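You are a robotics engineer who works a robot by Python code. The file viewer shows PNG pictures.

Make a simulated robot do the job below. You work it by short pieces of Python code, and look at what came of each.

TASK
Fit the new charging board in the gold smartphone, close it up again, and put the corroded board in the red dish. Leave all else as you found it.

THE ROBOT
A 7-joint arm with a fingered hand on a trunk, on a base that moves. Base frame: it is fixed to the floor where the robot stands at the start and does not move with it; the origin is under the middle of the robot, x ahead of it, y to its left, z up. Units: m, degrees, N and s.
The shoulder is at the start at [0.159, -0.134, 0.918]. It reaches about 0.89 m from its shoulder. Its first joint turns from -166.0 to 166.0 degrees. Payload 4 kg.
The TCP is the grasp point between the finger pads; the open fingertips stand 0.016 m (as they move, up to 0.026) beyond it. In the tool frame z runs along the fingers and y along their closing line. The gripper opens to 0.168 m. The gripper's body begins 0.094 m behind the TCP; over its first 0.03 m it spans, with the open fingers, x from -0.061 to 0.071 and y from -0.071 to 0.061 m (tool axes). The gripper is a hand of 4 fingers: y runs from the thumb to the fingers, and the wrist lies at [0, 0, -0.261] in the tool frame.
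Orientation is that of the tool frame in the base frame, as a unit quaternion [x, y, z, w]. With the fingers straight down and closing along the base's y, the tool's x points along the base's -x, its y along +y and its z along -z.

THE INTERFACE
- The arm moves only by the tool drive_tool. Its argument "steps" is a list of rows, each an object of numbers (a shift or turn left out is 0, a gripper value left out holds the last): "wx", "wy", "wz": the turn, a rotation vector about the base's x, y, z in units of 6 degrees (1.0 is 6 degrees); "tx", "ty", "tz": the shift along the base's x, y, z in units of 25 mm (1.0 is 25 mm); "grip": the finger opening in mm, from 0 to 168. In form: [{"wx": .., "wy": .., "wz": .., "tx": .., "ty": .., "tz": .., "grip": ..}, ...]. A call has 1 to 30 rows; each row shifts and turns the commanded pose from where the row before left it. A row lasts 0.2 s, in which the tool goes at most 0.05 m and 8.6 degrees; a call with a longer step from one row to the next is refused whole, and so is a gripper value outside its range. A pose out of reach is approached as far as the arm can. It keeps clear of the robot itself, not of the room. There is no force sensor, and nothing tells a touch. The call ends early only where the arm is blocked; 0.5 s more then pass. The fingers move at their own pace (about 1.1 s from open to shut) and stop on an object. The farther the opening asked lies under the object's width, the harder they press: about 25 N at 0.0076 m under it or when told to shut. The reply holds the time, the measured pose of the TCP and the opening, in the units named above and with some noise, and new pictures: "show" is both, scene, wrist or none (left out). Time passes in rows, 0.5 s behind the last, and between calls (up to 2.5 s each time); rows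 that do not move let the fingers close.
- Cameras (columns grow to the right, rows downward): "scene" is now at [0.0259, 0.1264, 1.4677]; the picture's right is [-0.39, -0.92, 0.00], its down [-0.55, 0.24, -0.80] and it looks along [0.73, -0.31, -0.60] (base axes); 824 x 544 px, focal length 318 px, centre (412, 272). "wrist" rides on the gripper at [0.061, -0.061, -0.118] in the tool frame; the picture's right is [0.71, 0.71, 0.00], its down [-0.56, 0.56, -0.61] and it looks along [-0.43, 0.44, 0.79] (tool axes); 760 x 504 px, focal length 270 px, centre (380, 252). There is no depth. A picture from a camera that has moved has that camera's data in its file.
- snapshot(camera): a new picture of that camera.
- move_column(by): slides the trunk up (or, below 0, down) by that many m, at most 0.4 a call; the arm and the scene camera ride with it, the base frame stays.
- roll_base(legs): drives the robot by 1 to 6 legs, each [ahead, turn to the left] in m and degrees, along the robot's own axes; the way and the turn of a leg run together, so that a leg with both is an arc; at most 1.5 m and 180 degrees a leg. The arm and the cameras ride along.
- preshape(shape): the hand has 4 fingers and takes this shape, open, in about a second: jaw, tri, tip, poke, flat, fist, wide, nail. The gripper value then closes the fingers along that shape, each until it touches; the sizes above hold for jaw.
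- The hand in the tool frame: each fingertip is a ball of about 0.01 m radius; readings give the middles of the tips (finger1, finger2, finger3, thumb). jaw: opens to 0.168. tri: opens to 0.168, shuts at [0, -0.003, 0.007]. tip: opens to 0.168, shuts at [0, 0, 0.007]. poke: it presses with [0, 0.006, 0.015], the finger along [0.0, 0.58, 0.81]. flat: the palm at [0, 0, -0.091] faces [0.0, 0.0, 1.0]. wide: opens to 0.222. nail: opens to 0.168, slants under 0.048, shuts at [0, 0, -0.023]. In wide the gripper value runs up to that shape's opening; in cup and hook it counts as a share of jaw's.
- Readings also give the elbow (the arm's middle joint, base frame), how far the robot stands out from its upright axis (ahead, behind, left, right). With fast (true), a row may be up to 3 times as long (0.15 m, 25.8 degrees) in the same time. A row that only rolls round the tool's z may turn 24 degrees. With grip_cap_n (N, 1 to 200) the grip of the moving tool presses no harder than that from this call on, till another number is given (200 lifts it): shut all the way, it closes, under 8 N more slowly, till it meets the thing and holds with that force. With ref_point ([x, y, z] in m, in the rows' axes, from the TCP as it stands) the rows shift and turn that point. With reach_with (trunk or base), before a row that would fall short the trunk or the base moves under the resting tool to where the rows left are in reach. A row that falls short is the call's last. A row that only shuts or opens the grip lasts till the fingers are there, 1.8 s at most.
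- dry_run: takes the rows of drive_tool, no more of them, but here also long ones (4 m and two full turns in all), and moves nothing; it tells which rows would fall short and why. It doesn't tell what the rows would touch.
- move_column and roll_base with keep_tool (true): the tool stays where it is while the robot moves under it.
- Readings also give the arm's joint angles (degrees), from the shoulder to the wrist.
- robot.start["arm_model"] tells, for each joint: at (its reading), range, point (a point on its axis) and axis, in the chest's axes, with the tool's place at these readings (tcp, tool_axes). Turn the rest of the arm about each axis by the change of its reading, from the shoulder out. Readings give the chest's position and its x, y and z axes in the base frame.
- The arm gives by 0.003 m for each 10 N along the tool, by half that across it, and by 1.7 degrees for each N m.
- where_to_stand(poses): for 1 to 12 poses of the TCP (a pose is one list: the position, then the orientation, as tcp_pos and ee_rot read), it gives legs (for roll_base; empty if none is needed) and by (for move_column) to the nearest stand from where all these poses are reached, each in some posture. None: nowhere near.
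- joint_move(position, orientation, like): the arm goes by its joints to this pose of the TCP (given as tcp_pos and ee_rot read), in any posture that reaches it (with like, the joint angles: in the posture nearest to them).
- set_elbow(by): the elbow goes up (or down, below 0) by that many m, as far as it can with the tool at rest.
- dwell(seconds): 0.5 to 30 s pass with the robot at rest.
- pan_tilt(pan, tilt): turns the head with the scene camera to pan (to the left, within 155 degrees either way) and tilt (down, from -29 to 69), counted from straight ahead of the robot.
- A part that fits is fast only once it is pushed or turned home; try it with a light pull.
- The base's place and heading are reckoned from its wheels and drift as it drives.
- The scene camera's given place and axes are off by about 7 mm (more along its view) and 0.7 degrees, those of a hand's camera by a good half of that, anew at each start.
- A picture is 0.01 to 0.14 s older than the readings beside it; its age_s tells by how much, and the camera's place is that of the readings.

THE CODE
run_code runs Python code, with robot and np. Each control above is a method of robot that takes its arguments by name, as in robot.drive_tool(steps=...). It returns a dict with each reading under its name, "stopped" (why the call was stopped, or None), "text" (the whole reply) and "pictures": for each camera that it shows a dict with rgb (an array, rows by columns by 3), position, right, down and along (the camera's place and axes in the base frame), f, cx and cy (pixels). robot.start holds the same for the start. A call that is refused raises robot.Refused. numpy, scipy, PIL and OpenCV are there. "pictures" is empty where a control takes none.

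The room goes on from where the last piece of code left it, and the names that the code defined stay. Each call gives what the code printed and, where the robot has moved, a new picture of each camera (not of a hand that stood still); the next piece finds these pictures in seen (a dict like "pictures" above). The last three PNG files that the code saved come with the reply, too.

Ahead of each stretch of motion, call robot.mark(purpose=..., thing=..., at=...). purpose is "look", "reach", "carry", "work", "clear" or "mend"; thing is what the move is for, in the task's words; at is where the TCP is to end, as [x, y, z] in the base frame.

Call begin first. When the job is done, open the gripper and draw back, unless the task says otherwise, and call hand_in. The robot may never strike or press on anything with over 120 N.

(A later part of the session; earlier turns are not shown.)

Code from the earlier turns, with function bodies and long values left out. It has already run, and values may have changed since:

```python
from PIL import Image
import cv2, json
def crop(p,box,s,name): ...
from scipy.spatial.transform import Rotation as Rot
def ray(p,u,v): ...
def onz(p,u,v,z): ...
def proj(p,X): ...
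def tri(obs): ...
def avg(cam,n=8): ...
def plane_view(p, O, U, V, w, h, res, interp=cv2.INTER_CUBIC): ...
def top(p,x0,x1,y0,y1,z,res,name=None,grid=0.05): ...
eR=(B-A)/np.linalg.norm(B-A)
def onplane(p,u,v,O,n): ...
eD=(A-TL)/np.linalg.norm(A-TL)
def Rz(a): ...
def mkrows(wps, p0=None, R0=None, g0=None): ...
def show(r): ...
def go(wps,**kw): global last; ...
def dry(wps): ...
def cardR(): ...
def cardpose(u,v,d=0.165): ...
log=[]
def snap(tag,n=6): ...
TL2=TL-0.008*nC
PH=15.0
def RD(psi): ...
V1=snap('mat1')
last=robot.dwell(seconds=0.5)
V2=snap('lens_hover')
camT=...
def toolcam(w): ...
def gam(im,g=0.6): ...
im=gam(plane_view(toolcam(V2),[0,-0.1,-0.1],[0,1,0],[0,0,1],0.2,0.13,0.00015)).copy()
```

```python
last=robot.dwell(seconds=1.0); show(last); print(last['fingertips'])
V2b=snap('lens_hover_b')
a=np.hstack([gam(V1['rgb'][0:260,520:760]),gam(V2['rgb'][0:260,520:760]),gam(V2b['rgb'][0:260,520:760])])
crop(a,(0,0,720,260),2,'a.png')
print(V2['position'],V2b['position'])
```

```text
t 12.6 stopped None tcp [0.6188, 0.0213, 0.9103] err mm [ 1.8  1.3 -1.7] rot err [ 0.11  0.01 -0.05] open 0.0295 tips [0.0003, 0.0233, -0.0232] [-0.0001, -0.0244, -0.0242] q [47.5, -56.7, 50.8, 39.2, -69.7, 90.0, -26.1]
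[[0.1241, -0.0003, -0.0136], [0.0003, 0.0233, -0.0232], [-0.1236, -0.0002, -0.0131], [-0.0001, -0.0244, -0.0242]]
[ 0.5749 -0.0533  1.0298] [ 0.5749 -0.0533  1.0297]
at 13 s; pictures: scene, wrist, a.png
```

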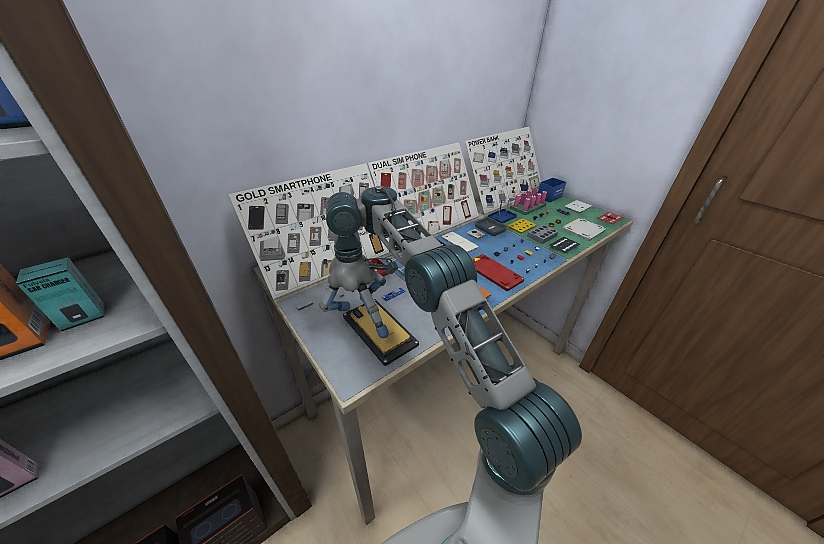

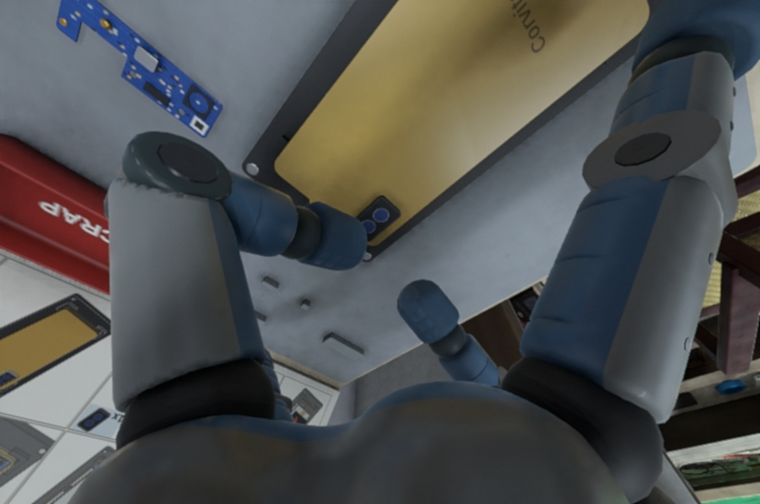

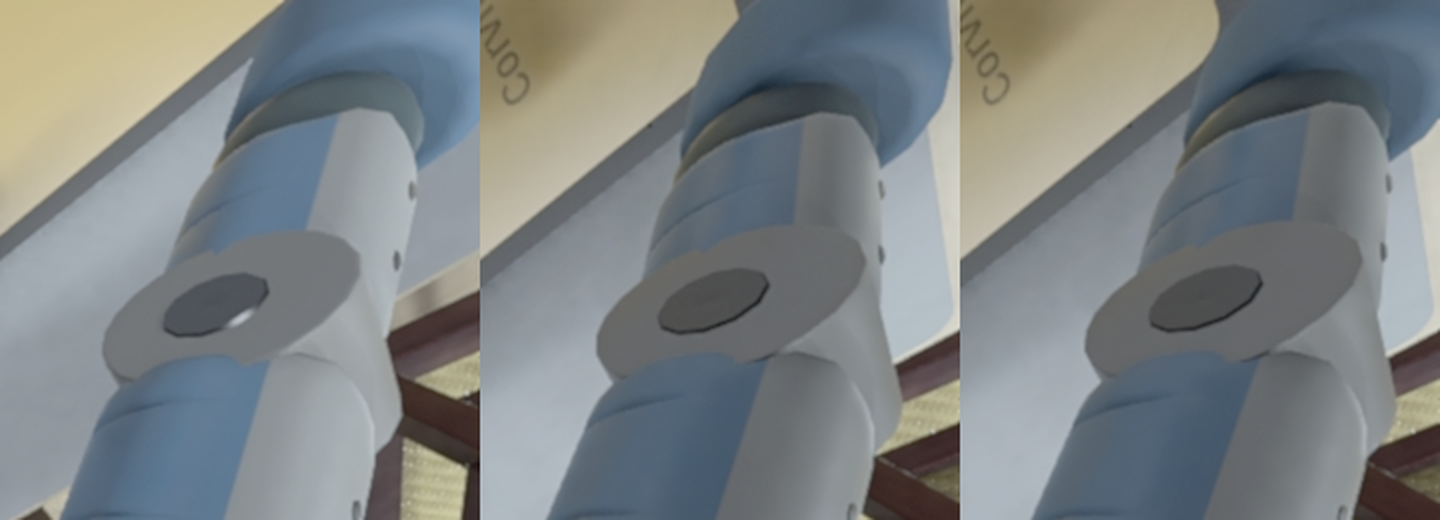

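```python
from scipy.optimize import least_squares
from scipy.sparse import lil_matrix
from scipy.ndimage import gaussian_filter
log[:]=[w for w in log if w['tag']!='lens_hover']
T_NOM=np.array([0.0607,-0.0607,-0.1187]); M_NOM=Rot.from_matrix(np.stack([camT['right'],camT['down'],camT['along']],1))
mount={'t':T_NOM.copy(),'R':M_NOM,'f':269.9}
def initview(w):
    Rc=Rot.from_matrix(np.stack([w['right'],w['down'],w['along']],1))
    w['R2']=Rc*M_NOM.inv(); w['p2']=w['position']-w['R2'].apply(T_NOM)
    w['R1']=Rot.from_quat(w['quat']); w['p1']=w['tcp']
    w['R']=Rot.concatenate([w['R1'],w['R2']]).mean(); w['p']=(w['p1']+w['p2'])/2
    w['gray']=cv2.cvtColor(w['rgb'],cv2.COLOR_RGB2GRAY).astype(np.float32); w['obs']={}
def cam(w):
    M=(w['R']*mount['R']).as_matrix()
    return dict(position=w['p']+w['R'].apply(mount['t']),right=M[:,0],down=M[:,1],along=M[:,2],f=mount['f'],cx=380.,cy=252.,rgb=w['rgb'])
for w in log: initview(w)
e1=Rz(PH).apply([1,0,0]); e2=Rz(PH).apply([0,1,0]); EZ=np.array([0,0,1.])
LM=[]
def patch(w,X,U,V,n,res):
    c=cam(w); k=np.arange(-n,n+1)*res
    G=X+k[None,:,None]*U+k[:,None,None]*V
    if ((X-c['position'])@c['along'])<0.03: return None
    uv=proj(c,G.reshape(-1,3)).reshape(2*n+1,2*n+1,2).astype(np.float32)
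    if uv[...,0].min()<1 or uv[...,1].min()<1 or uv[...,0].max()>759 or uv[...,1].max()>503: return None
    return cv2.remap(w['gray'],uv[...,0]-.5,uv[...,1]-.5,cv2.INTER_CUBIC)
def pxcov(w,X,U,V):
    c=cam(w); uv=proj(c,[X,X+1e-4*U,X+1e-4*V]); J=np.stack([uv[1]-uv[0],uv[2]-uv[0]],1)/1e-4
    Ji=np.linalg.inv(J); return Ji@Ji.T
def ablur(im,C):
    ev,E=np.linalg.eigh(C); ev=np.maximum(ev,0.05); C=E@np.diag(ev)@E.T
    n=int(np.ceil(2.5*np.sqrt(ev.max()))); k=np.arange(-n,n+1); g=np.stack(np.meshgrid(k,k),-1)
    K=np.exp(-.5*np.einsum('...i,ij,...j',g,np.linalg.inv(C),g)); return cv2.filter2D(im,-1,(K/K.sum()).astype(np.float32),borderType=cv2.BORDER_REPLICATE)
def match(L,w,search=0.004,thr=0.9):
    ref=L['ref']; U,V=L['U'],L['V']; nrm=np.cross(U,V)
    Xr=onplane(cam(ref),*L['uv'],L['X'],nrm)
    n=14; res=L['half']/n; m=int(np.ceil(search/res))
    a=patch(ref,Xr,U,V,n,res); b=patch(w,Xr,U,V,n+m,res)
    if a is None or b is None: return None
    Ca,Cb=pxcov(ref,Xr,U,V)/res**2,pxcov(w,Xr,U,V)/res**2
    if np.sqrt(np.linalg.eigvalsh(Cb).max())>6: return None
    a=ablur(a,Cb-Ca); b=ablur(b,Ca-Cb)
    s=cv2.matchTemplate(b,a,cv2.TM_CCOEFF_NORMED); i,j=np.unravel_index(s.argmax(),s.shape)
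    if s[i,j]<thr or i in(0,2*m) or j in(0,2*m): return None
    z=s[i-1:i+2,j-1:j+2].astype(float)
    g=np.array([z[1,2]-z[1,0],z[2,1]-z[0,1]])/2; H=np.array([[z[1,2]+z[1,0]-2*z[1,1],(z[2,2]+z[0,0]-z[0,2]-z[2,0])/4],[0,z[2,1]+z[0,1]-2*z[1,1]]]); H[1,0]=H[0,1]
    ev=np.linalg.eigvalsh(-H)
    if ev[0]<=0 or ev[0]/ev[1]<0.08: return None
    d=-np.linalg.solve(H,g)
    if abs(d).max()>1: return None
    Xn=Xr+((j-m+d[0])*U+(i-m+d[1])*V)*res
    return proj(cam(w),Xn)[0],s[i,j]
def addlm(ref,uv,O,U,V,half,kind):
    X=onplane(cam(ref),*uv,O,np.cross(U,V)); L=dict(id=len(LM),ref=ref,uv=np.array(uv,float),X=X,X0=X.copy(),U=U,V=V,half=half,kind=kind,alive=True)
    LM.append(L); ref['obs'][L['id']]=L['uv']; return L
def corners(w,poly,nmax=60,q=0.03,dist=10):
    m=np.zeros((504,760),np.uint8); cv2.fillPoly(m,[np.array(poly,np.int32)],255)
    c=cv2.goodFeaturesToTrack(gaussian_filter(w['gray'],1),nmax,q,dist,mask=m,blockSize=7)
    return [] if c is None else c[:,0]+.5
W={w['tag']:w for w in log}
for uv in corners(W['card1'],[(260,15),(620,15),(550,170),(510,275),(265,275),(262,100)],70): addlm(W['card1'],uv,TL2,eR,eD,0.008,'card')
for uv in corners(W['card2'],[(20,15),(620,15),(550,170),(500,280),(265,280),(262,60),(160,50),(110,165),(20,165)],80): addlm(W['card2'],uv,TL2,eR,eD,0.008,'card')
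for uv in corners(W['mat1'],[(5,130),(100,200),(100,490),(5,490)],30)+0: addlm(W['mat1'],uv,TL2,eR,eD,0.01,'card')
for uv in corners(W['mat1'],[(285,300),(385,345),(360,410),(300,400)],15): addlm(W['mat1'],uv,TL2,eR,eD,0.012,'card')
for uv,k in [((372.5,58.5),'bFR'),((462.5,168),'bFL')]: addlm(W['mat1'],uv,[0,0,0.869],-e2,-e1,0.005,k)
for uv,k in [((499.5,106.5),'lens1'),((483,121.5),'lens2')]: addlm(W['mat1'],uv,[0,0,0.881],-e2,-e1,0.007,k)
for uv in [(422,90),(417,125),(446,123)]: addlm(W['mat1'],uv,[0,0,0.869],-e2,-e1,0.004,'tri')
for uv in [(319,177),(353,206),(384,232),(395,272),(302,226)]: addlm(W['mat1'],uv,[0,0,0.864],-e2,-e1,0.008,'rest')
for uv in [(537,45),(525,10)]: addlm(W['lens_hover_b'],uv,[0,0,0.879],-e2,-e1,0.006,'logo')
for uv in [(199,126),(106,23),(146,59),(199,100),(157,93)]: addlm(W['lens_hover_b'],uv,[0,0,0.863],-e2,-e1,0.004,'newboard')
for uv in [(371,230),(303,196)]: addlm(W['start'],uv,[0,0,0.869],-e2,-e1,0.006,'bN')
def matchall(ws,search,thr=0.9):
    for w in ws:
        for L in LM:
            if L['ref'] is w or not L['alive']: continue
            w['obs'].pop(L['id'],None)
            m=match(L,w,search,thr)
            if m: w['obs'][L['id']]=m[0]
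        print(w['tag'],len(w['obs']),[LM[i]['kind'] for i in w['obs'] if LM[i]['kind']!='card'])
matchall(log,0.008,0.88)
```

```text
start 34 ['bN', 'bN']
card1 79 []
card2 99 []
mat1 82 ['bFR', 'bFL', 'lens1', 'lens2', 'tri', 'tri', 'tri', 'rest', 'rest', 'rest', 'rest', 'rest']
lens_hover_b 15 ['logo', 'logo', 'newboard', 'newboard', 'newboard', 'newboard', 'newboard', 'bFR', 'bFL', 'lens1', 'rest']
at 13 s; pictures: none, as the robot has not moved
```

```python
def BA(views=None,verbose=True,fitf=False):
    views=views or log
    cnt={}
    for w in views:
        for i in w['obs']: cnt[i]=cnt.get(i,0)+1
    ids=[i for i in cnt if cnt[i]>=2]; ix={i:k for k,i in enumerate(ids)}
    O=[(a,ix[i],*uv) for a,w in enumerate(views) for i,uv in w['obs'].items() if i in ix]; O=np.array(O); va=O[:,0].astype(int); li=O[:,1].astype(int); UV=O[:,2:]
    nv=len(views); R0=Rot.concatenate([w['R'] for w in views]); R1=Rot.concatenate([w['R1'] for w in views]); R2=Rot.concatenate([w['R2'] for w in views])
    p1=np.array([w['p1'] for w in views]); p2=np.array([w['p2'] for w in views]); X0=np.array([LM[i]['X0'] for i in ids])
    sig=np.array([0.35 if LM[ids[k]]['kind']!='rest' else 0.8 for k in li])
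    x0=np.r_[mount['t']*1e3,(M_NOM.inv()*mount['R']).as_rotvec()*200,mount['f'],np.array([np.r_[w['p']*1e3,0,0,0] for w in views]).ravel(),np.array([LM[i]['X'] for i in ids]).ravel()*1e3]
    def un(x):
        v=x[7:7+6*nv].reshape(-1,6); return x[:3]/1e3,M_NOM*Rot.from_rotvec(x[3:6]/200),x[6],v[:,:3]/1e3,Rot.from_rotvec(v[:,3:]/200)*R0,x[7+6*nv:].reshape(-1,3)/1e3
    def fun(x):
        t,Rm,f,p,R,X=un(x)
        Y=Rm.inv().apply(R[va].inv().apply(X[li]-p[va])-t)
        e=(np.stack([380+f*Y[:,0]/Y[:,2],252+f*Y[:,1]/Y[:,2]],1)-UV)/sig[:,None]
        n=np.linalg.norm(e,axis=1,keepdims=True)+1e-9; e=e*np.sqrt(np.log1p(n**2/2)*2)/n
        pr=np.hstack([(p-p1)/0.0011,(p-p2)/0.0011,(R*R1.inv()).as_rotvec(degrees=True)/0.14,(R*R2.inv()).as_rotvec(degrees=True)/0.14])
        return np.r_[e.ravel(),pr.ravel(),((X-X0)/0.02).ravel(),(t-T_NOM)/0.003,np.degrees(x[3:6]/200)/0.4,(f-269.9)/(2 if fitf else 0.02)]
    m=len(fun(x0)); S=lil_matrix((m,len(x0)),dtype=int)
    for k in range(len(O)):
        S[2*k:2*k+2,:7]=1; S[2*k:2*k+2,7+6*va[k]:13+6*va[k]]=1; c=7+6*nv+3*li[k]; S[2*k:2*k+2,c:c+3]=1
    o=2*len(O)
    for a in range(nv): S[o+12*a:o+12*a+12,7+6*a:13+6*a]=1
    o+=12*nv
    for k in range(3*len(ids)): S[o+k,7+6*nv+k]=1
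    S[o+3*len(ids):,:7]=1
    from scipy.optimize._numdiff import approx_derivative,group_columns
    import scipy.sparse as sp, scipy.sparse.linalg as spl
    S=S.tocsr(); gr=group_columns(S); x=x0.copy(); lam=1e-4; r_=fun(x)
    for it in range(40):
        J=approx_derivative(fun,x,method='2-point',abs_step=1e-4,sparsity=(S,gr),f0=r_); H=(J.T@J).tocsc()
        for k in range(8):
            dx=-spl.spsolve(H+lam*sp.eye(len(x)),J.T@r_); r2=fun(x+dx)
            if r2@r2<r_@r_: break
            lam*=10
        gain=r_@r_-r2@r2
        if gain>0: x=x+dx; r_=r2; lam=max(lam/10,1e-6)
        if gain<1e-3: break
    t,Rm,f,p,R,X=un(x); mount.update(t=t,R=Rm,f=f)
    for a,w in enumerate(views): w['p']=p[a]; w['R']=R[a]
    for i in ids: LM[i]['X']=X[ix[i]]; LM[i]['n']=cnt[i]
    if verbose:
        lu=spl.splu(H); E=np.zeros((len(x),7)); E[:7,:7]=np.eye(7); sd=np.sqrt(np.diag(lu.solve(E)[:7]))
        print('mount',t*1e3,np.degrees(x[3:6]/200),f,'sd',sd[:3],np.degrees(sd[3:6]/200),sd[6])
        for w in views[-12:]:
            e=np.array([proj(cam(w),LM[i]['X'])[0]-uv for i,uv in w['obs'].items() if i in ix])
            print(w['tag'],len(e),'med px %.2f'%np.median(np.linalg.norm(e,axis=1)) if len(e) else '','p-cmd',np.round((w['p']-w['cp'])*1e3,1),'p-p1',np.round((w['p']-w['p1'])*1e3,1),'p-p2',np.round((w['p']-w['p2'])*1e3,1),'R-cmd',np.round((w['R']*w['cR'].inv()).as_rotvec(degrees=True),2))
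BA(); matchall(log,0.004); BA(); matchall(log,0.003); BA(fitf=True); BA()
for L in LM:
    if L['kind']!='card': print(L['kind'],L.get('n'),L['X'])
```

```text
mount [  59.3821  -58.7293 -115.426 ] [ 0.4021 -0.1808 -0.0551] 269.9001156203289 sd [0.9651 1.4801 1.1414] [0.1471 0.1109 0.114 ] 0.019998972750563275
start 32 med px 0.14 p-cmd [ 0.8 -0.   0.1] p-p1 [ 0.8 -0.   0.1] p-p2 [-0.7 -0.  -0.3] R-cmd [0.01 0.08 0.  ]
card1 36 med px 0.04 p-cmd [ 0.6  0.4 -0.4] p-p1 [ 1.  -0.3  0.9] p-p2 [-0.8 -0.7 -0.3] R-cmd [-0.22  0.26  0.16]
card2 44 med px 0.07 p-cmd [ 4.5  2.2 -1. ] p-p1 [-0.1  1.1  0.2] p-p2 [ 0.3  0.3 -1. ] R-cmd [-0.14 -0.11  0.08]
mat1 51 med px 0.09 p-cmd [ 3.3  0.5 -1. ] p-p1 [-0.4 -1.2  0.6] p-p2 [0.4 1.1 0.2] R-cmd [0.09 0.02 0.08]
lens_hover_b 8 med px 0.08 p-cmd [ 1.4  1.4 -1.6] p-p1 [-0.4  0.1  0.1] p-p2 [ 0.7  0.3 -0.5] R-cmd [ 0.06  0.04 -0.05]
start 33 ['bN', 'bN']
card1 84 []
card2 110 []
mat1 79 ['bFR', 'bFL', 'lens1', 'lens2', 'tri', 'tri', 'tri', 'rest', 'rest', 'rest', 'rest', 'rest']
lens_hover_b 15 ['logo', 'logo', 'newboard', 'newboard', 'newboard', 'newboard', 'newboard', 'bFR', 'bFL', 'lens1', 'rest']
mount [  59.3677  -58.4807 -115.4168] [ 0.422  -0.2166 -0.0657] 269.90022015597276 sd [0.9526 1.4705 1.1344] [0.1426 0.1089 0.1162] 0.019998812400114946
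start 31 med px 0.13 p-cmd [ 0.8 -0.   0. ] p-p1 [ 0.8 -0.   0. ] p-p2 [-0.7 -0.1 -0.3] R-cmd [0.02 0.08 0.01]
card1 43 med px 0.05 p-cmd [ 0.6  0.4 -0.3] p-p1 [ 1.  -0.3  0.9] p-p2 [-0.7 -0.7 -0.3] R-cmd [-0.22  0.26  0.15]
card2 53 med px 0.07 p-cmd [ 4.6  2.2 -1.1] p-p1 [-0.1  1.1  0.2] p-p2 [ 0.4  0.3 -1.1] R-cmd [-0.15 -0.1   0.1 ]
mat1 48 med px 0.06 p-cmd [ 3.3  0.5 -1. ] p-p1 [-0.4 -1.2  0.6] p-p2 [0.3 1.1 0.2] R-cmd [0.09 0.   0.08]
lens_hover_b 8 med px 0.06 p-cmd [ 1.4  1.4 -1.5] p-p1 [-0.4  0.1  0.2] p-p2 [ 0.7  0.3 -0.5] R-cmd [ 0.07  0.04 -0.06]
start 33 ['bN', 'bN']
card1 84 []
card2 110 []
mat1 79 ['bFR', 'bFL', 'lens1', 'lens2', 'tri', 'tri', 'tri', 'rest', 'rest', 'rest', 'rest', 'rest']
lens_hover_b 15 ['logo', 'logo', 'newboard', 'newboard', 'newboard', 'newboard', 'newboard', 'bFR', 'bFL', 'lens1', 'rest']
mount [  59.7001  -58.8542 -115.7505] [ 0.3519 -0.2403 -0.0584] 270.91674864179373 sd [1.057  1.5512 1.2147] [0.1698 0.1136 0.1167] 1.3525519369288919
start 31 med px 0.12 p-cmd [ 0.8 -0.1  0.1] p-p1 [ 0.8 -0.1  0.1] p-p2 [-0.7 -0.1 -0.2] R-cmd [ 0.02  0.08 -0.  ]
card1 43 med px 0.04 p-cmd [ 0.6  0.4 -0.4] p-p1 [ 0.9 -0.3  0.8] p-p2 [-0.8 -0.7 -0.3] R-cmd [-0.22  0.26  0.15]
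card2 53 med px 0.07 p-cmd [ 4.6  2.2 -1.1] p-p1 [-0.   1.1  0.1] p-p2 [ 0.4  0.3 -1.1] R-cmd [-0.15 -0.1   0.09]
mat1 48 med px 0.06 p-cmd [ 3.2  0.5 -1. ] p-p1 [-0.5 -1.2  0.6] p-p2 [0.3 1.1 0.1] R-cmd [0.08 0.01 0.09]
lens_hover_b 8 med px 0.07 p-cmd [ 1.4  1.4 -1.5] p-p1 [-0.4  0.1  0.2] p-p2 [ 0.7  0.4 -0.5] R-cmd [ 0.07  0.05 -0.06]
mount [  59.3589  -58.4838 -115.4225] [ 0.4213 -0.2158 -0.066 ] 269.90021772584777 sd [0.9526 1.4705 1.1344] [0.1426 0.1089 0.1162] 0.019998810442588666
start 31 med px 0.13 p-cmd [ 0.8 -0.   0. ] p-p1 [ 0.8 -0.   0. ] p-p2 [-0.7 -0.1 -0.3] R-cmd [0.02 0.08 0.01]
card1 43 med px 0.05 p-cmd [ 0.6  0.4 -0.3] p-p1 [ 1.  -0.3  0.9] p-p2 [-0.7 -0.7 -0.3] R-cmd [-0.22  0.26  0.15]
card2 53 med px 0.07 p-cmd [ 4.6  2.2 -1.1] p-p1 [-0.1  1.1  0.2] p-p2 [ 0.3  0.3 -1.1] R-cmd [-0.15 -0.1   0.09]
mat1 48 med px 0.06 p-cmd [ 3.3  0.5 -1. ] p-p1 [-0.4 -1.2  0.6] p-p2 [0.3 1.1 0.2] R-cmd [0.09 0.01 0.08]
lens_hover_b 8 med px 0.06 p-cmd [ 1.4  1.4 -1.5] p-p1 [-0.4  0.1  0.2] p-p2 [ 0.7  0.3 -0.5] R-cmd [ 0.07  0.04 -0.06]
bFR 2 [ 0.6686 -0.0384  0.873 ]
bFL 2 [0.6455 0.049  0.8732]
lens1 2 [0.6155 0.0181 0.8872]
lens2 None [0.6237 0.0237 0.881 ]
tri None [ 0.6494 -0.0094  0.869 ]
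tri None [0.6609 0.0077 0.869 ]
tri None [0.6433 0.0164 0.869 ]
rest None [0.7437 0.005  0.864 ]
rest None [0.7347 0.0396 0.864 ]
rest None [0.725  0.0756 0.864 ]
rest 2 [0.737  0.1181 0.8675]
rest None [0.7849 0.0336 0.864 ]
logo None [ 0.5157 -0.0174  0.879 ]
logo None [ 0.5178 -0.0319  0.879 ]
newboard None [ 0.6839 -0.072   0.863 ]
newboard None [ 0.6832 -0.1235  0.863 ]
newboard None [ 0.6802 -0.1059  0.863 ]
newboard None [ 0.6727 -0.0807  0.863 ]
newboard None [ 0.6893 -0.0941  0.863 ]
bN None [0.4676 0.0033 0.869 ]
bN None [ 0.4893 -0.0847  0.869 ]
at 13 s; pictures: none, as the robot has not moved
```

```python
PH=14.8; e1=Rz(PH).apply([1,0,0]); e2=Rz(PH).apply([0,1,0])
def settle():
    global last
    # pictures until the fingers and arm are still (no robot motion is commanded)
    prev=None
    for i in range(25):
        g=robot.snapshot(camera='wrist')['pictures']['wrist']['rgb'].astype(np.float32).mean(2); g=gaussian_filter(g,2); g/=g.mean()
        if prev is not None and np.percentile(abs(g-prev),99.7)<0.02: break
        prev=g
    return i
def look(tag,ba=True,search=0.004):
    k=settle(); w=snap(tag); initview(w); matchall([w],search)
    if ba: BA(); matchall([w],0.002); BA(verbose=False)
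    return w
robot.mark(purpose='reach',thing='camera lens cover of the gold smartphone',at=[0.62,0.021,0.872])
go([dict(p=[0.6185,0.0185,0.897],R=RD(PH-90),g=42)])
V3=look('lens_hover2')
```

```text
t 15.4 stopped None tcp [0.6198, 0.0208, 0.8949] err mm [ 1.3  2.3 -2.1] rot err [ 0.16  0.02 -0.17] open 0.0409 tips [0.0001, 0.0296, -0.0228] [-0.0004, -0.0305, -0.0225] q [61.8, -76.2, 54.3, 35.9, -32.9, 89.8, 32.8]
lens_hover2 11 ['bFL', 'lens1', 'newboard', 'newboard', 'newboard']
mount [  58.6694  -60.0558 -114.5517] [ 0.4628 -0.2151 -0.109 ] 269.9001846749528 sd [0.5896 0.7011 0.8179] [0.1037 0.0874 0.0998] 0.019998495211173577
start 31 med px 0.13 p-cmd [ 1.  -0.   0.1] p-p1 [ 1.  -0.   0.1] p-p2 [-0.5 -0.1 -0.2] R-cmd [ 0.03  0.07 -0.  ]
card1 43 med px 0.05 p-cmd [ 0.6  0.5 -0.1] p-p1 [ 1.  -0.2  1.1] p-p2 [-0.8 -0.6 -0.1] R-cmd [-0.22  0.26  0.15]
card2 54 med px 0.07 p-cmd [ 4.5  2.2 -1. ] p-p1 [-0.1  1.1  0.2] p-p2 [ 0.3  0.4 -1. ] R-cmd [-0.16 -0.1   0.1 ]
mat1 48 med px 0.05 p-cmd [ 3.2  0.4 -1. ] p-p1 [-0.5 -1.3  0.6] p-p2 [0.2 1.  0.1] R-cmd [0.1  0.   0.07]
lens_hover_b 11 med px 0.05 p-cmd [ 1.6  1.3 -1.5] p-p1 [-0.2  0.   0.2] p-p2 [ 0.9  0.3 -0.5] R-cmd [ 0.05  0.06 -0.03]
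lens_hover2 11 med px 0.04 p-cmd [ 1.4  1.9 -2. ] p-p1 [ 0.1 -0.4  0.1] p-p2 [-0.7  0.7 -0.7] R-cmd [ 0.05  0.09 -0.21]
lens_hover2 15 ['bFL', 'lens1', 'newboard', 'newboard', 'newboard']
at 15 s; pictures: scene, wrist
```

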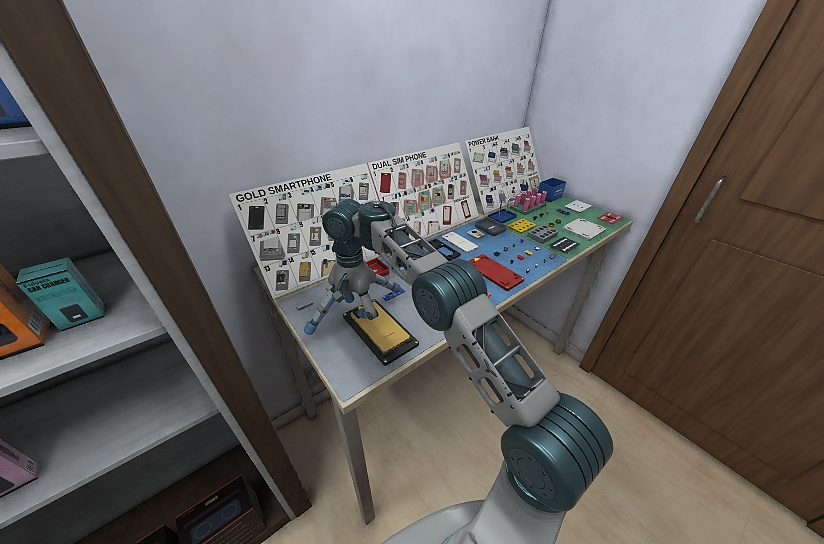

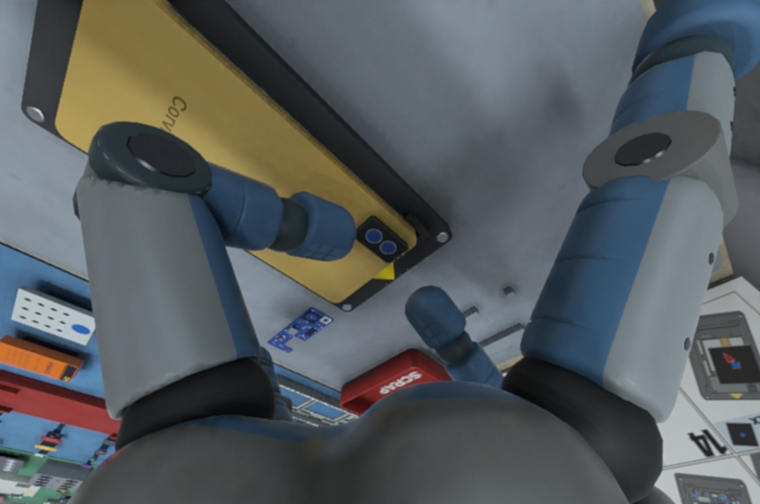

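```python
for L in LM:
    if L['kind']!='card' and L.get('n'): print(L['kind'],L.get('n'),L['X'])
K={L['kind']:L for L in LM}
OD=np.r_[((K['bFL']['X']+K['bFR']['X'])/2)[:2],0]-0.093*e1
print(OD)
def D(a,b,z): return OD+a/1e3*e1+b/1e3*e2+np.array([0,0,z/1e3])
def toD(X): X=np.array(X)-OD; return np.stack([X@e1,X@e2,X[...,2]],-1)*1e3
def tv(w,a0,a1,b0,b1,z,res=0.1,grid=5,g=0.7,marks=()):
    c=cam(w) if 'R' in w else w
    im=gam(plane_view(c,D(a1,b1,z),-e2,-e1,(b1-b0)/1e3+1e-9,(a1-a0)/1e3+1e-9,res/1e3),g).copy(); ov=im.copy()
    for a in np.arange(np.ceil(a0/grid)*grid,a1,grid):
        r=int(round((a1-a)/res)); cv2.line(ov,(0,r),(im.shape[1],r),(255,255,255),1)
    for b in np.arange(np.ceil(b0/grid)*grid,b1,grid):
        cc=int(round((b1-b)/res)); cv2.line(ov,(cc,0),(cc,im.shape[0]),(255,255,255),1)
    im=cv2.addWeighted(im,0.82,ov,0.18,0)
    for a in np.arange(np.ceil(a0/grid)*grid,a1,grid): cv2.putText(im,'%g'%a,(1,int((a1-a)/res)+4),0,0.4,(255,60,60),1)
    for b in np.arange(np.ceil(b0/grid)*grid,b1,grid): cv2.putText(im,'%g'%b,(int((b1-b)/res)-8,11),0,0.4,(255,60,60),1)
    for a,b in marks: cv2.drawMarker(im,(int(round((b1-b)/res)),int(round((a1-a)/res))),(0,255,0),cv2.MARKER_CROSS,12,1)
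    return im
def save(name,*ims,ax=1):
    if ax==1: h=max(i.shape[0] for i in ims); ims=[np.pad(i,((0,h-i.shape[0]),(0,4),(0,0))) for i in ims]
    else: h=max(i.shape[1] for i in ims); ims=[np.pad(i,((0,4),(0,h-i.shape[1]),(0,0))) for i in ims]
    Image.fromarray(np.concatenate(ims,ax)).save(name)
zl=K['lens1']['X'][2]*1e3
save('a.png',*[tv(w,35,100,0,52,zl,0.1) for w in (V1,V2b,V3)])
save('b.png',*[tv(w,-105,105,-60,60,884,0.25,10) for w in (log[0],V2b,V3)])
crop(gam(V3['rgb']),(180,0,470,290),4.5,'c.png');
```

```text
bFR 2 [ 0.6696 -0.04    0.8727]
bFL 3 [0.6464 0.0472 0.8727]
lens1 3 [0.6165 0.0163 0.8867]
rest 2 [0.7378 0.1164 0.8667]
newboard 2 [ 0.6831 -0.0718  0.8632]
newboard 2 [ 0.6719 -0.0801  0.8638]
newboard 2 [ 0.6885 -0.0934  0.8631]
[ 0.5681 -0.0202  0.    ]
at 15 s; pictures: a.png, b.png, c.png
```

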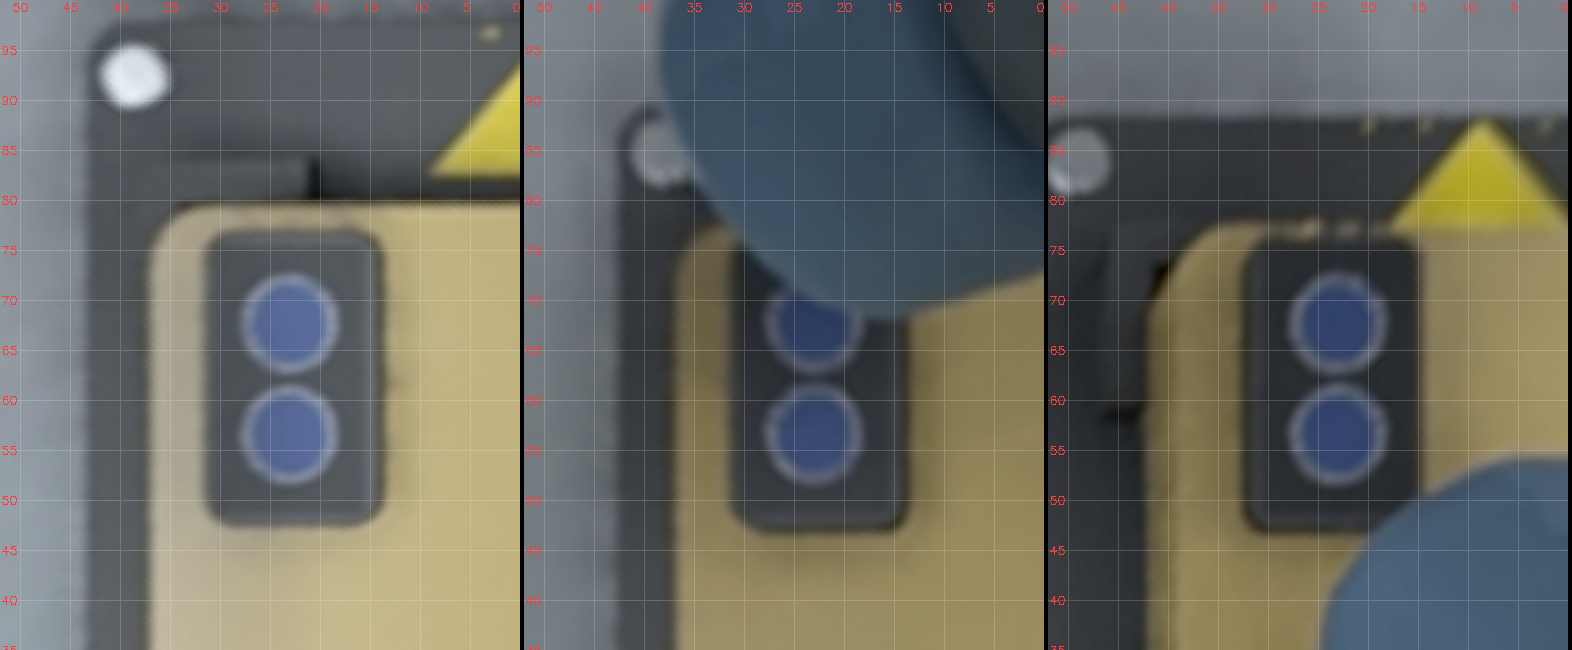

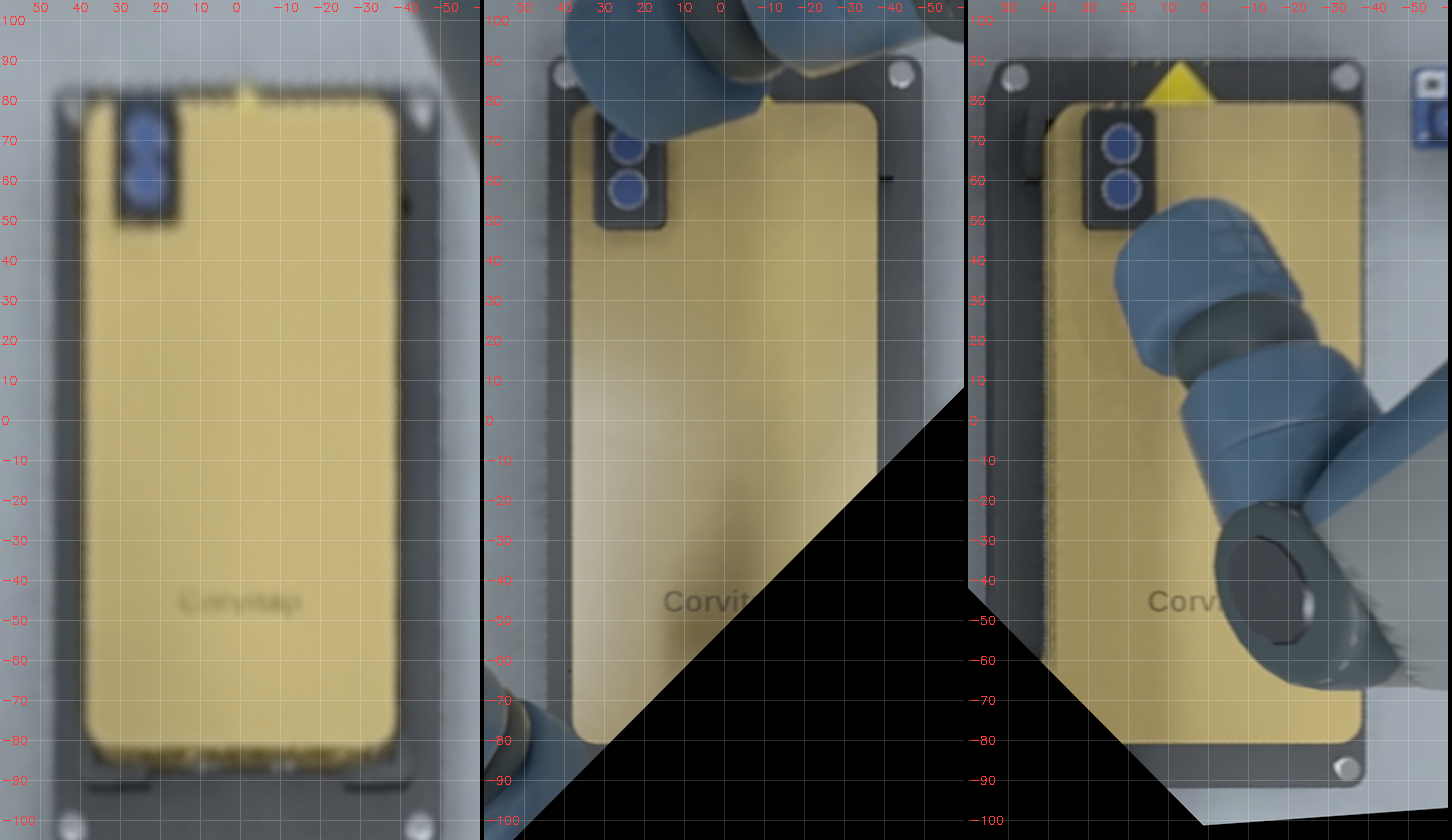

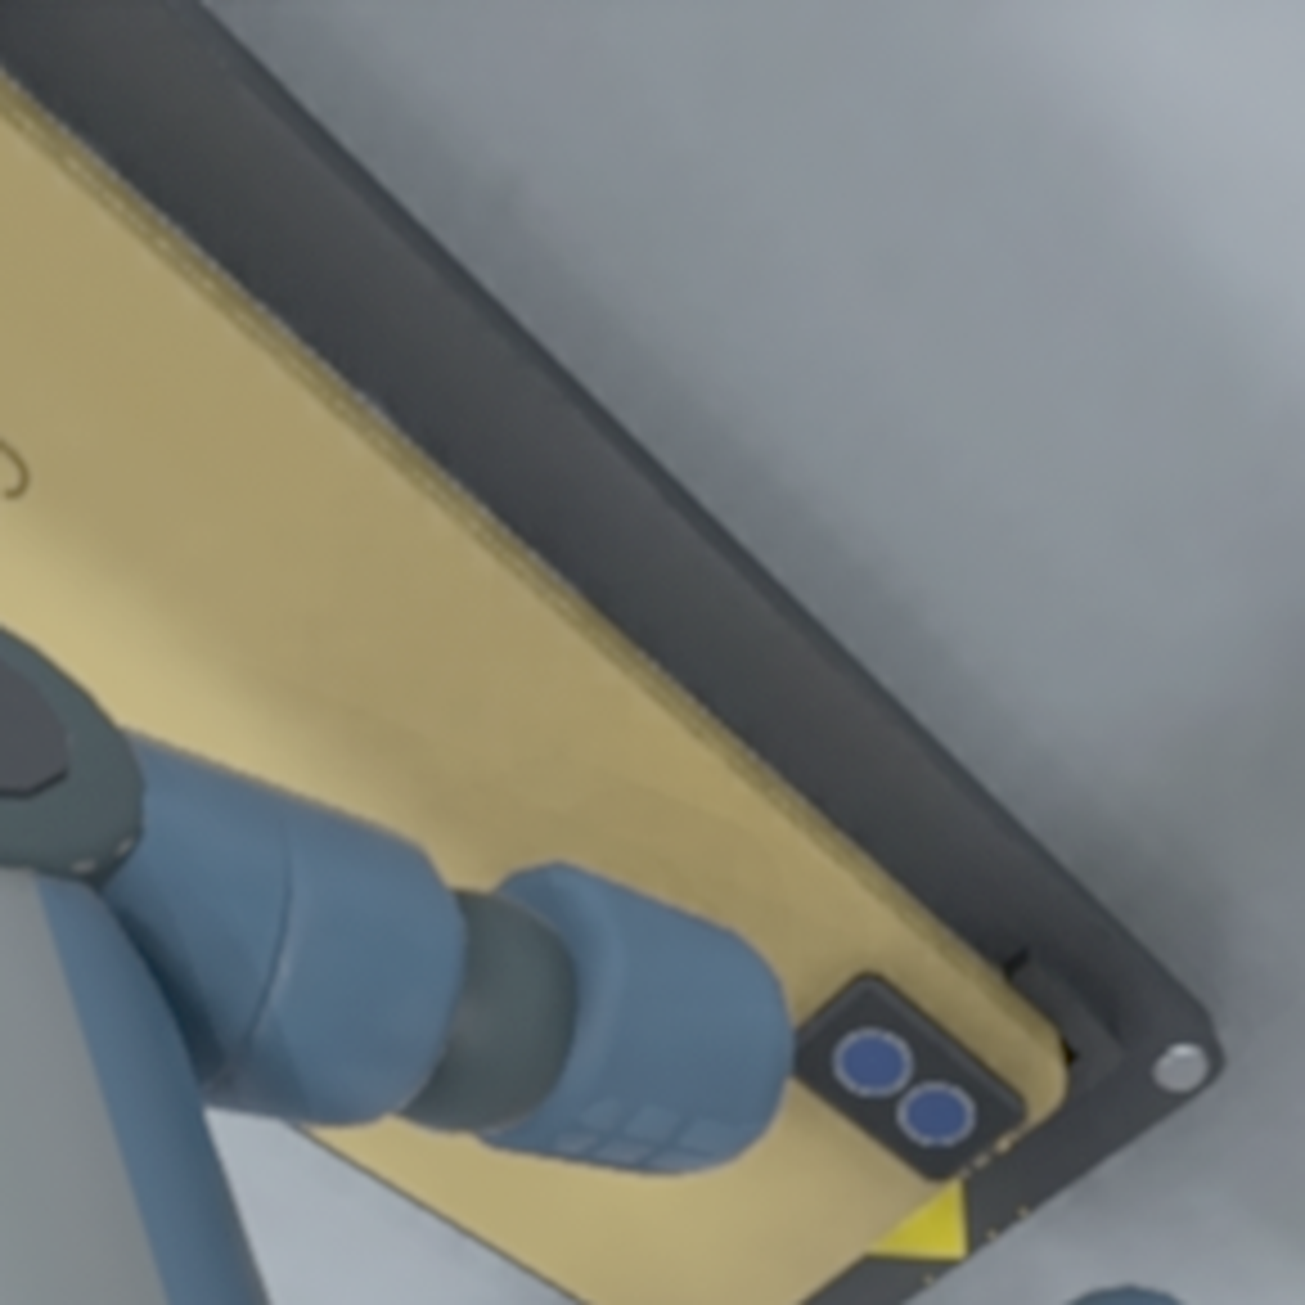

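```python
def where(w):
    e=(w['R']*RD(PH).inv()).as_rotvec(degrees=True)
    return toD(w['p']),e
print(where(V3))
off=V3['p']-V3['cp']; print(off)
go([dict(p=D(62.2,23,878)-off,step=0.008)])
V4=look('lens_d1'); print(where(V4))
crop(gam(V4['rgb']),(280,170,500,370),6,'a.png');
```

```text
(array([ 60.4552,  25.9744, 895.0266]), array([ -0.0343,   0.1171, -90.2052]))
[ 0.0014  0.0019 -0.002 ]
t 16.5 stopped None tcp [0.6235, 0.0181, 0.878] err mm [ 2.6  2.  -2. ] rot err [0.07 0.09 0.06] open 0.0409 tips [0.0001, 0.0296, -0.0228] [-0.0004, -0.0305, -0.0225] q [64.0, -78.1, 58.6, 31.6, -33.7, 89.9, 33.0]
lens_d1 5 ['bFL', 'lens1', 'newboard', 'newboard', 'newboard']
mount [  58.5305  -60.1771 -114.4193] [ 0.4576 -0.22   -0.1114] 269.90020298272344 sd [0.5375 0.6297 0.7831] [0.0959 0.0852 0.0958] 0.01999830895369956
start 31 med px 0.13 p-cmd [ 1.  -0.   0.1] p-p1 [ 1.  -0.   0.1] p-p2 [-0.5 -0.1 -0.2] R-cmd [ 0.03  0.07 -0.  ]
card1 43 med px 0.05 p-cmd [ 0.6  0.6 -0.1] p-p1 [ 0.9 -0.2  1.1] p-p2 [-0.8 -0.6 -0. ] R-cmd [-0.22  0.26  0.15]
card2 54 med px 0.08 p-cmd [ 4.5  2.2 -1. ] p-p1 [-0.1  1.1  0.3] p-p2 [ 0.3  0.4 -1. ] R-cmd [-0.16 -0.1   0.1 ]
mat1 48 med px 0.05 p-cmd [ 3.1  0.4 -0.9] p-p1 [-0.6 -1.3  0.7] p-p2 [0.2 1.  0.2] R-cmd [0.1  0.   0.06]
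lens_hover_b 12 med px 0.03 p-cmd [ 1.6  1.3 -1.5] p-p1 [-0.2  0.   0.2] p-p2 [ 0.9  0.2 -0.4] R-cmd [ 0.06  0.06 -0.04]
lens_hover2 15 med px 0.06 p-cmd [ 1.7  1.9 -1.8] p-p1 [ 0.4 -0.4  0.3] p-p2 [-0.4  0.8 -0.5] R-cmd [ 0.06  0.1  -0.21]
lens_d1 5 med px 0.07 p-cmd [ 2.   2.2 -2.4] p-p1 [-0.6  0.1 -0.4] p-p2 [-0.1 -0.2 -0.3] R-cmd [0.06 0.09 0.03]
lens_d1 6 ['bFL', 'lens1', 'newboard', 'newboard', 'newboard']
(array([ 62.7952,  23.2063, 877.6378]), array([ -0.0327,   0.1198, -89.9426]))
at 17 s; pictures: scene, wrist, a.png
```

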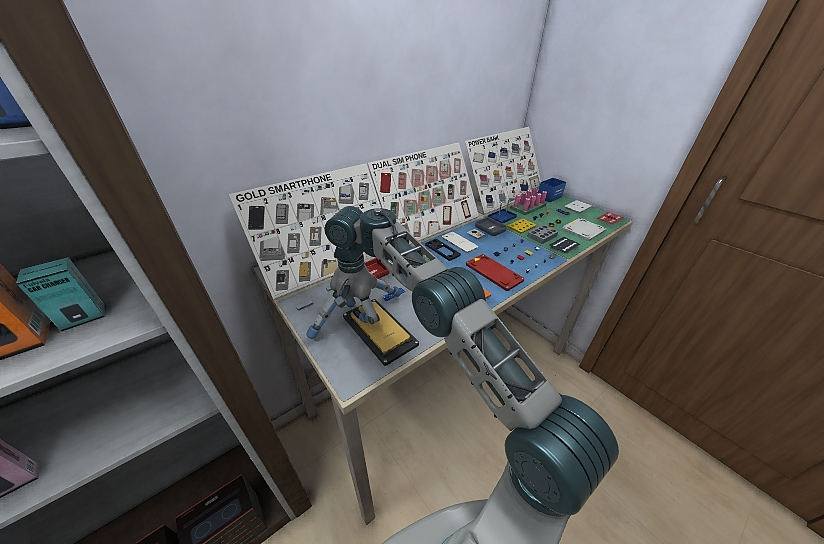

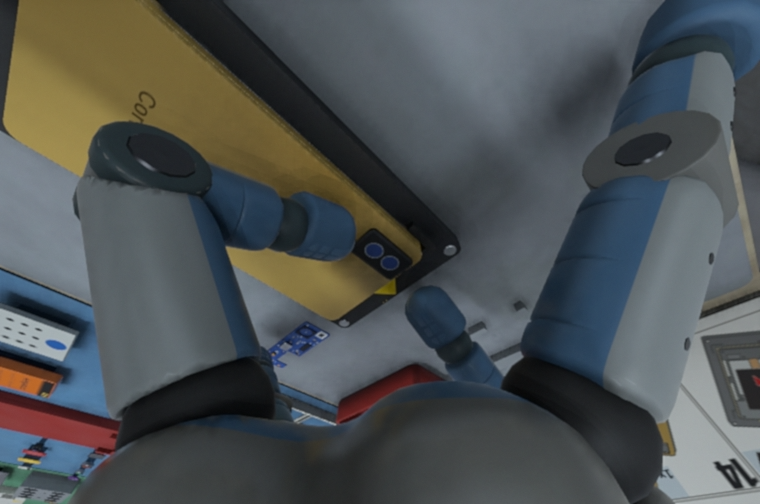

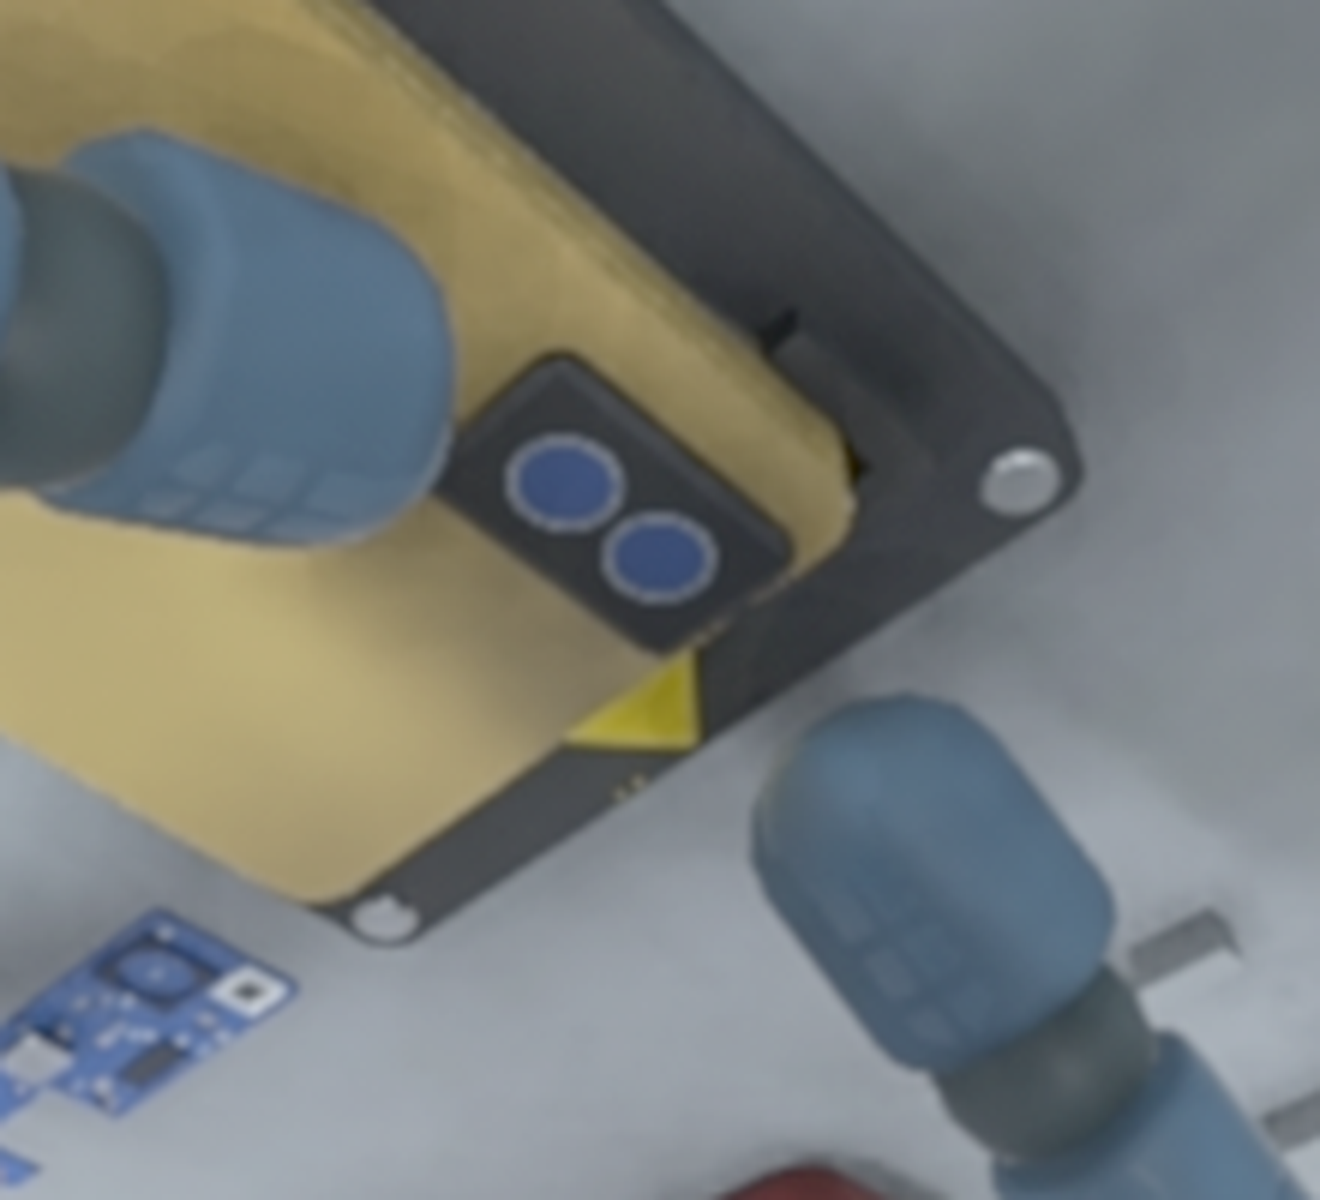

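```python
Xc=np.array([L['X'] for L in LM if L['kind']=='card' and L.get('n',0)>=3]); CO=Xc.mean(0); nC2=np.linalg.svd(Xc-CO)[2][2]; nC2*=np.sign(nC2[0]); print(len(Xc),CO,nC2,np.std((Xc-CO)@nC2))
cR_=-e2; cD_=np.cross(nC2,cR_); cD_/=np.linalg.norm(cD_); cR_=np.cross(cD_,nC2); print(cD_)
def handmask(w):
    m=np.full((504,760),255,np.uint8)
    for poly in ([(60,504),(110,440),(68,200),(85,115),(150,55),(245,55),(255,165),(380,200),(385,280),(330,290),(255,270),(300,380),(300,415),(370,395),(385,300),(420,268),(505,295),(515,330),(560,190),(630,0),(760,0),(760,90),(742,210),(675,420),(675,504)],):
        cv2.fillPoly(m,[np.array(poly,np.int32)],0)
    return m
def addauto(w,nmax=60,excl=((-84,84,-42,42),)):
    m=handmask(w); m=cv2.erode(m,np.ones((13,13),np.uint8),borderValue=0)
    for i,uv in w['obs'].items(): cv2.circle(m,(int(uv[0]),int(uv[1])),10,0,-1)
    c=cv2.goodFeaturesToTrack(gaussian_filter(w['gray'],1),200,0.01,11,mask=m,blockSize=7); n=0; cw=cam(w)
    for uv in (c[:,0]+.5 if c is not None else []):
        o,d=ray(cw,*uv)
        X=onz(cw,*uv,0.865) if d[2]<-0.05 else None
        Xk=onplane(cw,*uv,CO,nC2) if d@nC2>0.05 else None
        if Xk is not None and 0.87<Xk[2]<1.12 and -900<toD(Xk)[1]<150: args=(CO,cR_,cD_); X=Xk; kind='card'
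        elif X is not None:
            a,b,_=toD(X); a2,b2,_=toD(onz(cw,*uv,0.882))
            if not(-125<a<290 and -420<b<150) or any(e[0]<a2<e[1] and e[2]<b2<e[3] for e in excl): continue
            if -110<a<101 and abs(b)<54: z=0.872
            else: z=0.865
            args=([0,0,z],-e2,-e1); kind='desk'
        else: continue
        h=np.clip(8*np.sqrt(np.sqrt(np.linalg.det(pxcov(w,X,args[1],args[2])))),0.003,0.014)
        addlm(w,uv,*args,h,kind); n+=1
        if n>=nmax: break
    return n
def matchall(ws,search,thr=0.9,only=None,quiet=False):
    for w in ws:
        for L in (only or LM):
            if L['ref'] is w or not L['alive']: continue
            w['obs'].pop(L['id'],None)
            m=match(L,w,search if L.get('n') else max(search,0.004),thr)
            if m: w['obs'][L['id']]=m[0]
for w in (V3,V2b,V1,V4):
    n0=len(LM); print(addauto(w)); matchall(log,0.004,only=LM[n0:])
BA(verbose=False); matchall(log,0.002); BA()
def shift(a,b,box):
    x0,y0,x1,y1=box
    f=lambda w:(lambda g:(gaussian_filter(g,0.8)-gaussian_filter(g,4)).astype(np.float32))(np.log(w['gray']+5))
    A_,B_=f(a),f(b); M=np.array([[1,0,x0],[0,1,y0]],np.float32)
    try: cc,M=cv2.findTransformECC(A_[y0:y1,x0:x1].copy(),B_,M,cv2.MOTION_TRANSLATION,(3,50,1e-5),None,1)
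    except Exception: return None
    return np.round(M[:,2]-[x0,y0],2),round(cc,2)
def fshift(a,b): return shift(a,b,(275,200,335,252)),shift(a,b,(410,292,470,362)),shift(a,b,(615,40,740,175))
print(fshift(V3,V4))
```

```text
30 [0.8763 0.0863 0.9489] [ 0.8367  0.2158 -0.5034] 0.0003246111414267537
[-0.4867 -0.1286 -0.8641]
48
29
33
29
mount [  58.613   -60.1435 -114.3007] [ 0.4592 -0.2469 -0.1702] 269.9004524209601 sd [0.516  0.5438 0.7023] [0.0737 0.0744 0.0858] 0.019996491614591032
start 37 med px 0.14 p-cmd [ 0.6  0.1 -0.3] p-p1 [ 0.6  0.1 -0.3] p-p2 [-0.9  0.1 -0.6] R-cmd [ 0.05  0.04 -0.05]
card1 54 med px 0.06 p-cmd [0.5 0.6 0. ] p-p1 [ 0.9 -0.1  1.2] p-p2 [-0.8 -0.5  0.1] R-cmd [-0.21  0.26  0.14]
card2 82 med px 0.07 p-cmd [ 4.5  2.3 -1.1] p-p1 [-0.1  1.2  0.2] p-p2 [ 0.3  0.5 -1.1] R-cmd [-0.15 -0.09  0.1 ]
mat1 81 med px 0.08 p-cmd [ 3.3  0.3 -1. ] p-p1 [-0.4 -1.4  0.6] p-p2 [0.4 0.9 0.2] R-cmd [0.12 0.02 0.06]
lens_hover_b 25 med px 0.10 p-cmd [ 1.8  1.2 -1.4] p-p1 [-0.  -0.1  0.3] p-p2 [ 1.1  0.1 -0.4] R-cmd [ 0.03  0.08 -0.03]
lens_hover2 66 med px 0.08 p-cmd [ 1.7  1.8 -1.4] p-p1 [ 0.4 -0.5  0.7] p-p2 [-0.3  0.7 -0.1] R-cmd [ 0.02  0.15 -0.22]
lens_d1 42 med px 0.09 p-cmd [ 2.   2.1 -2.3] p-p1 [-0.6  0.  -0.4] p-p2 [-0.  -0.3 -0.2] R-cmd [0.07 0.07 0.1 ]
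((array([ 0.08, -0.17]), 0.97), (array([-0.22, -0.14]), 0.78), (array([ 0.14, -0.04]), 0.89))
at 17 s; pictures: none, as the robot has not moved
```

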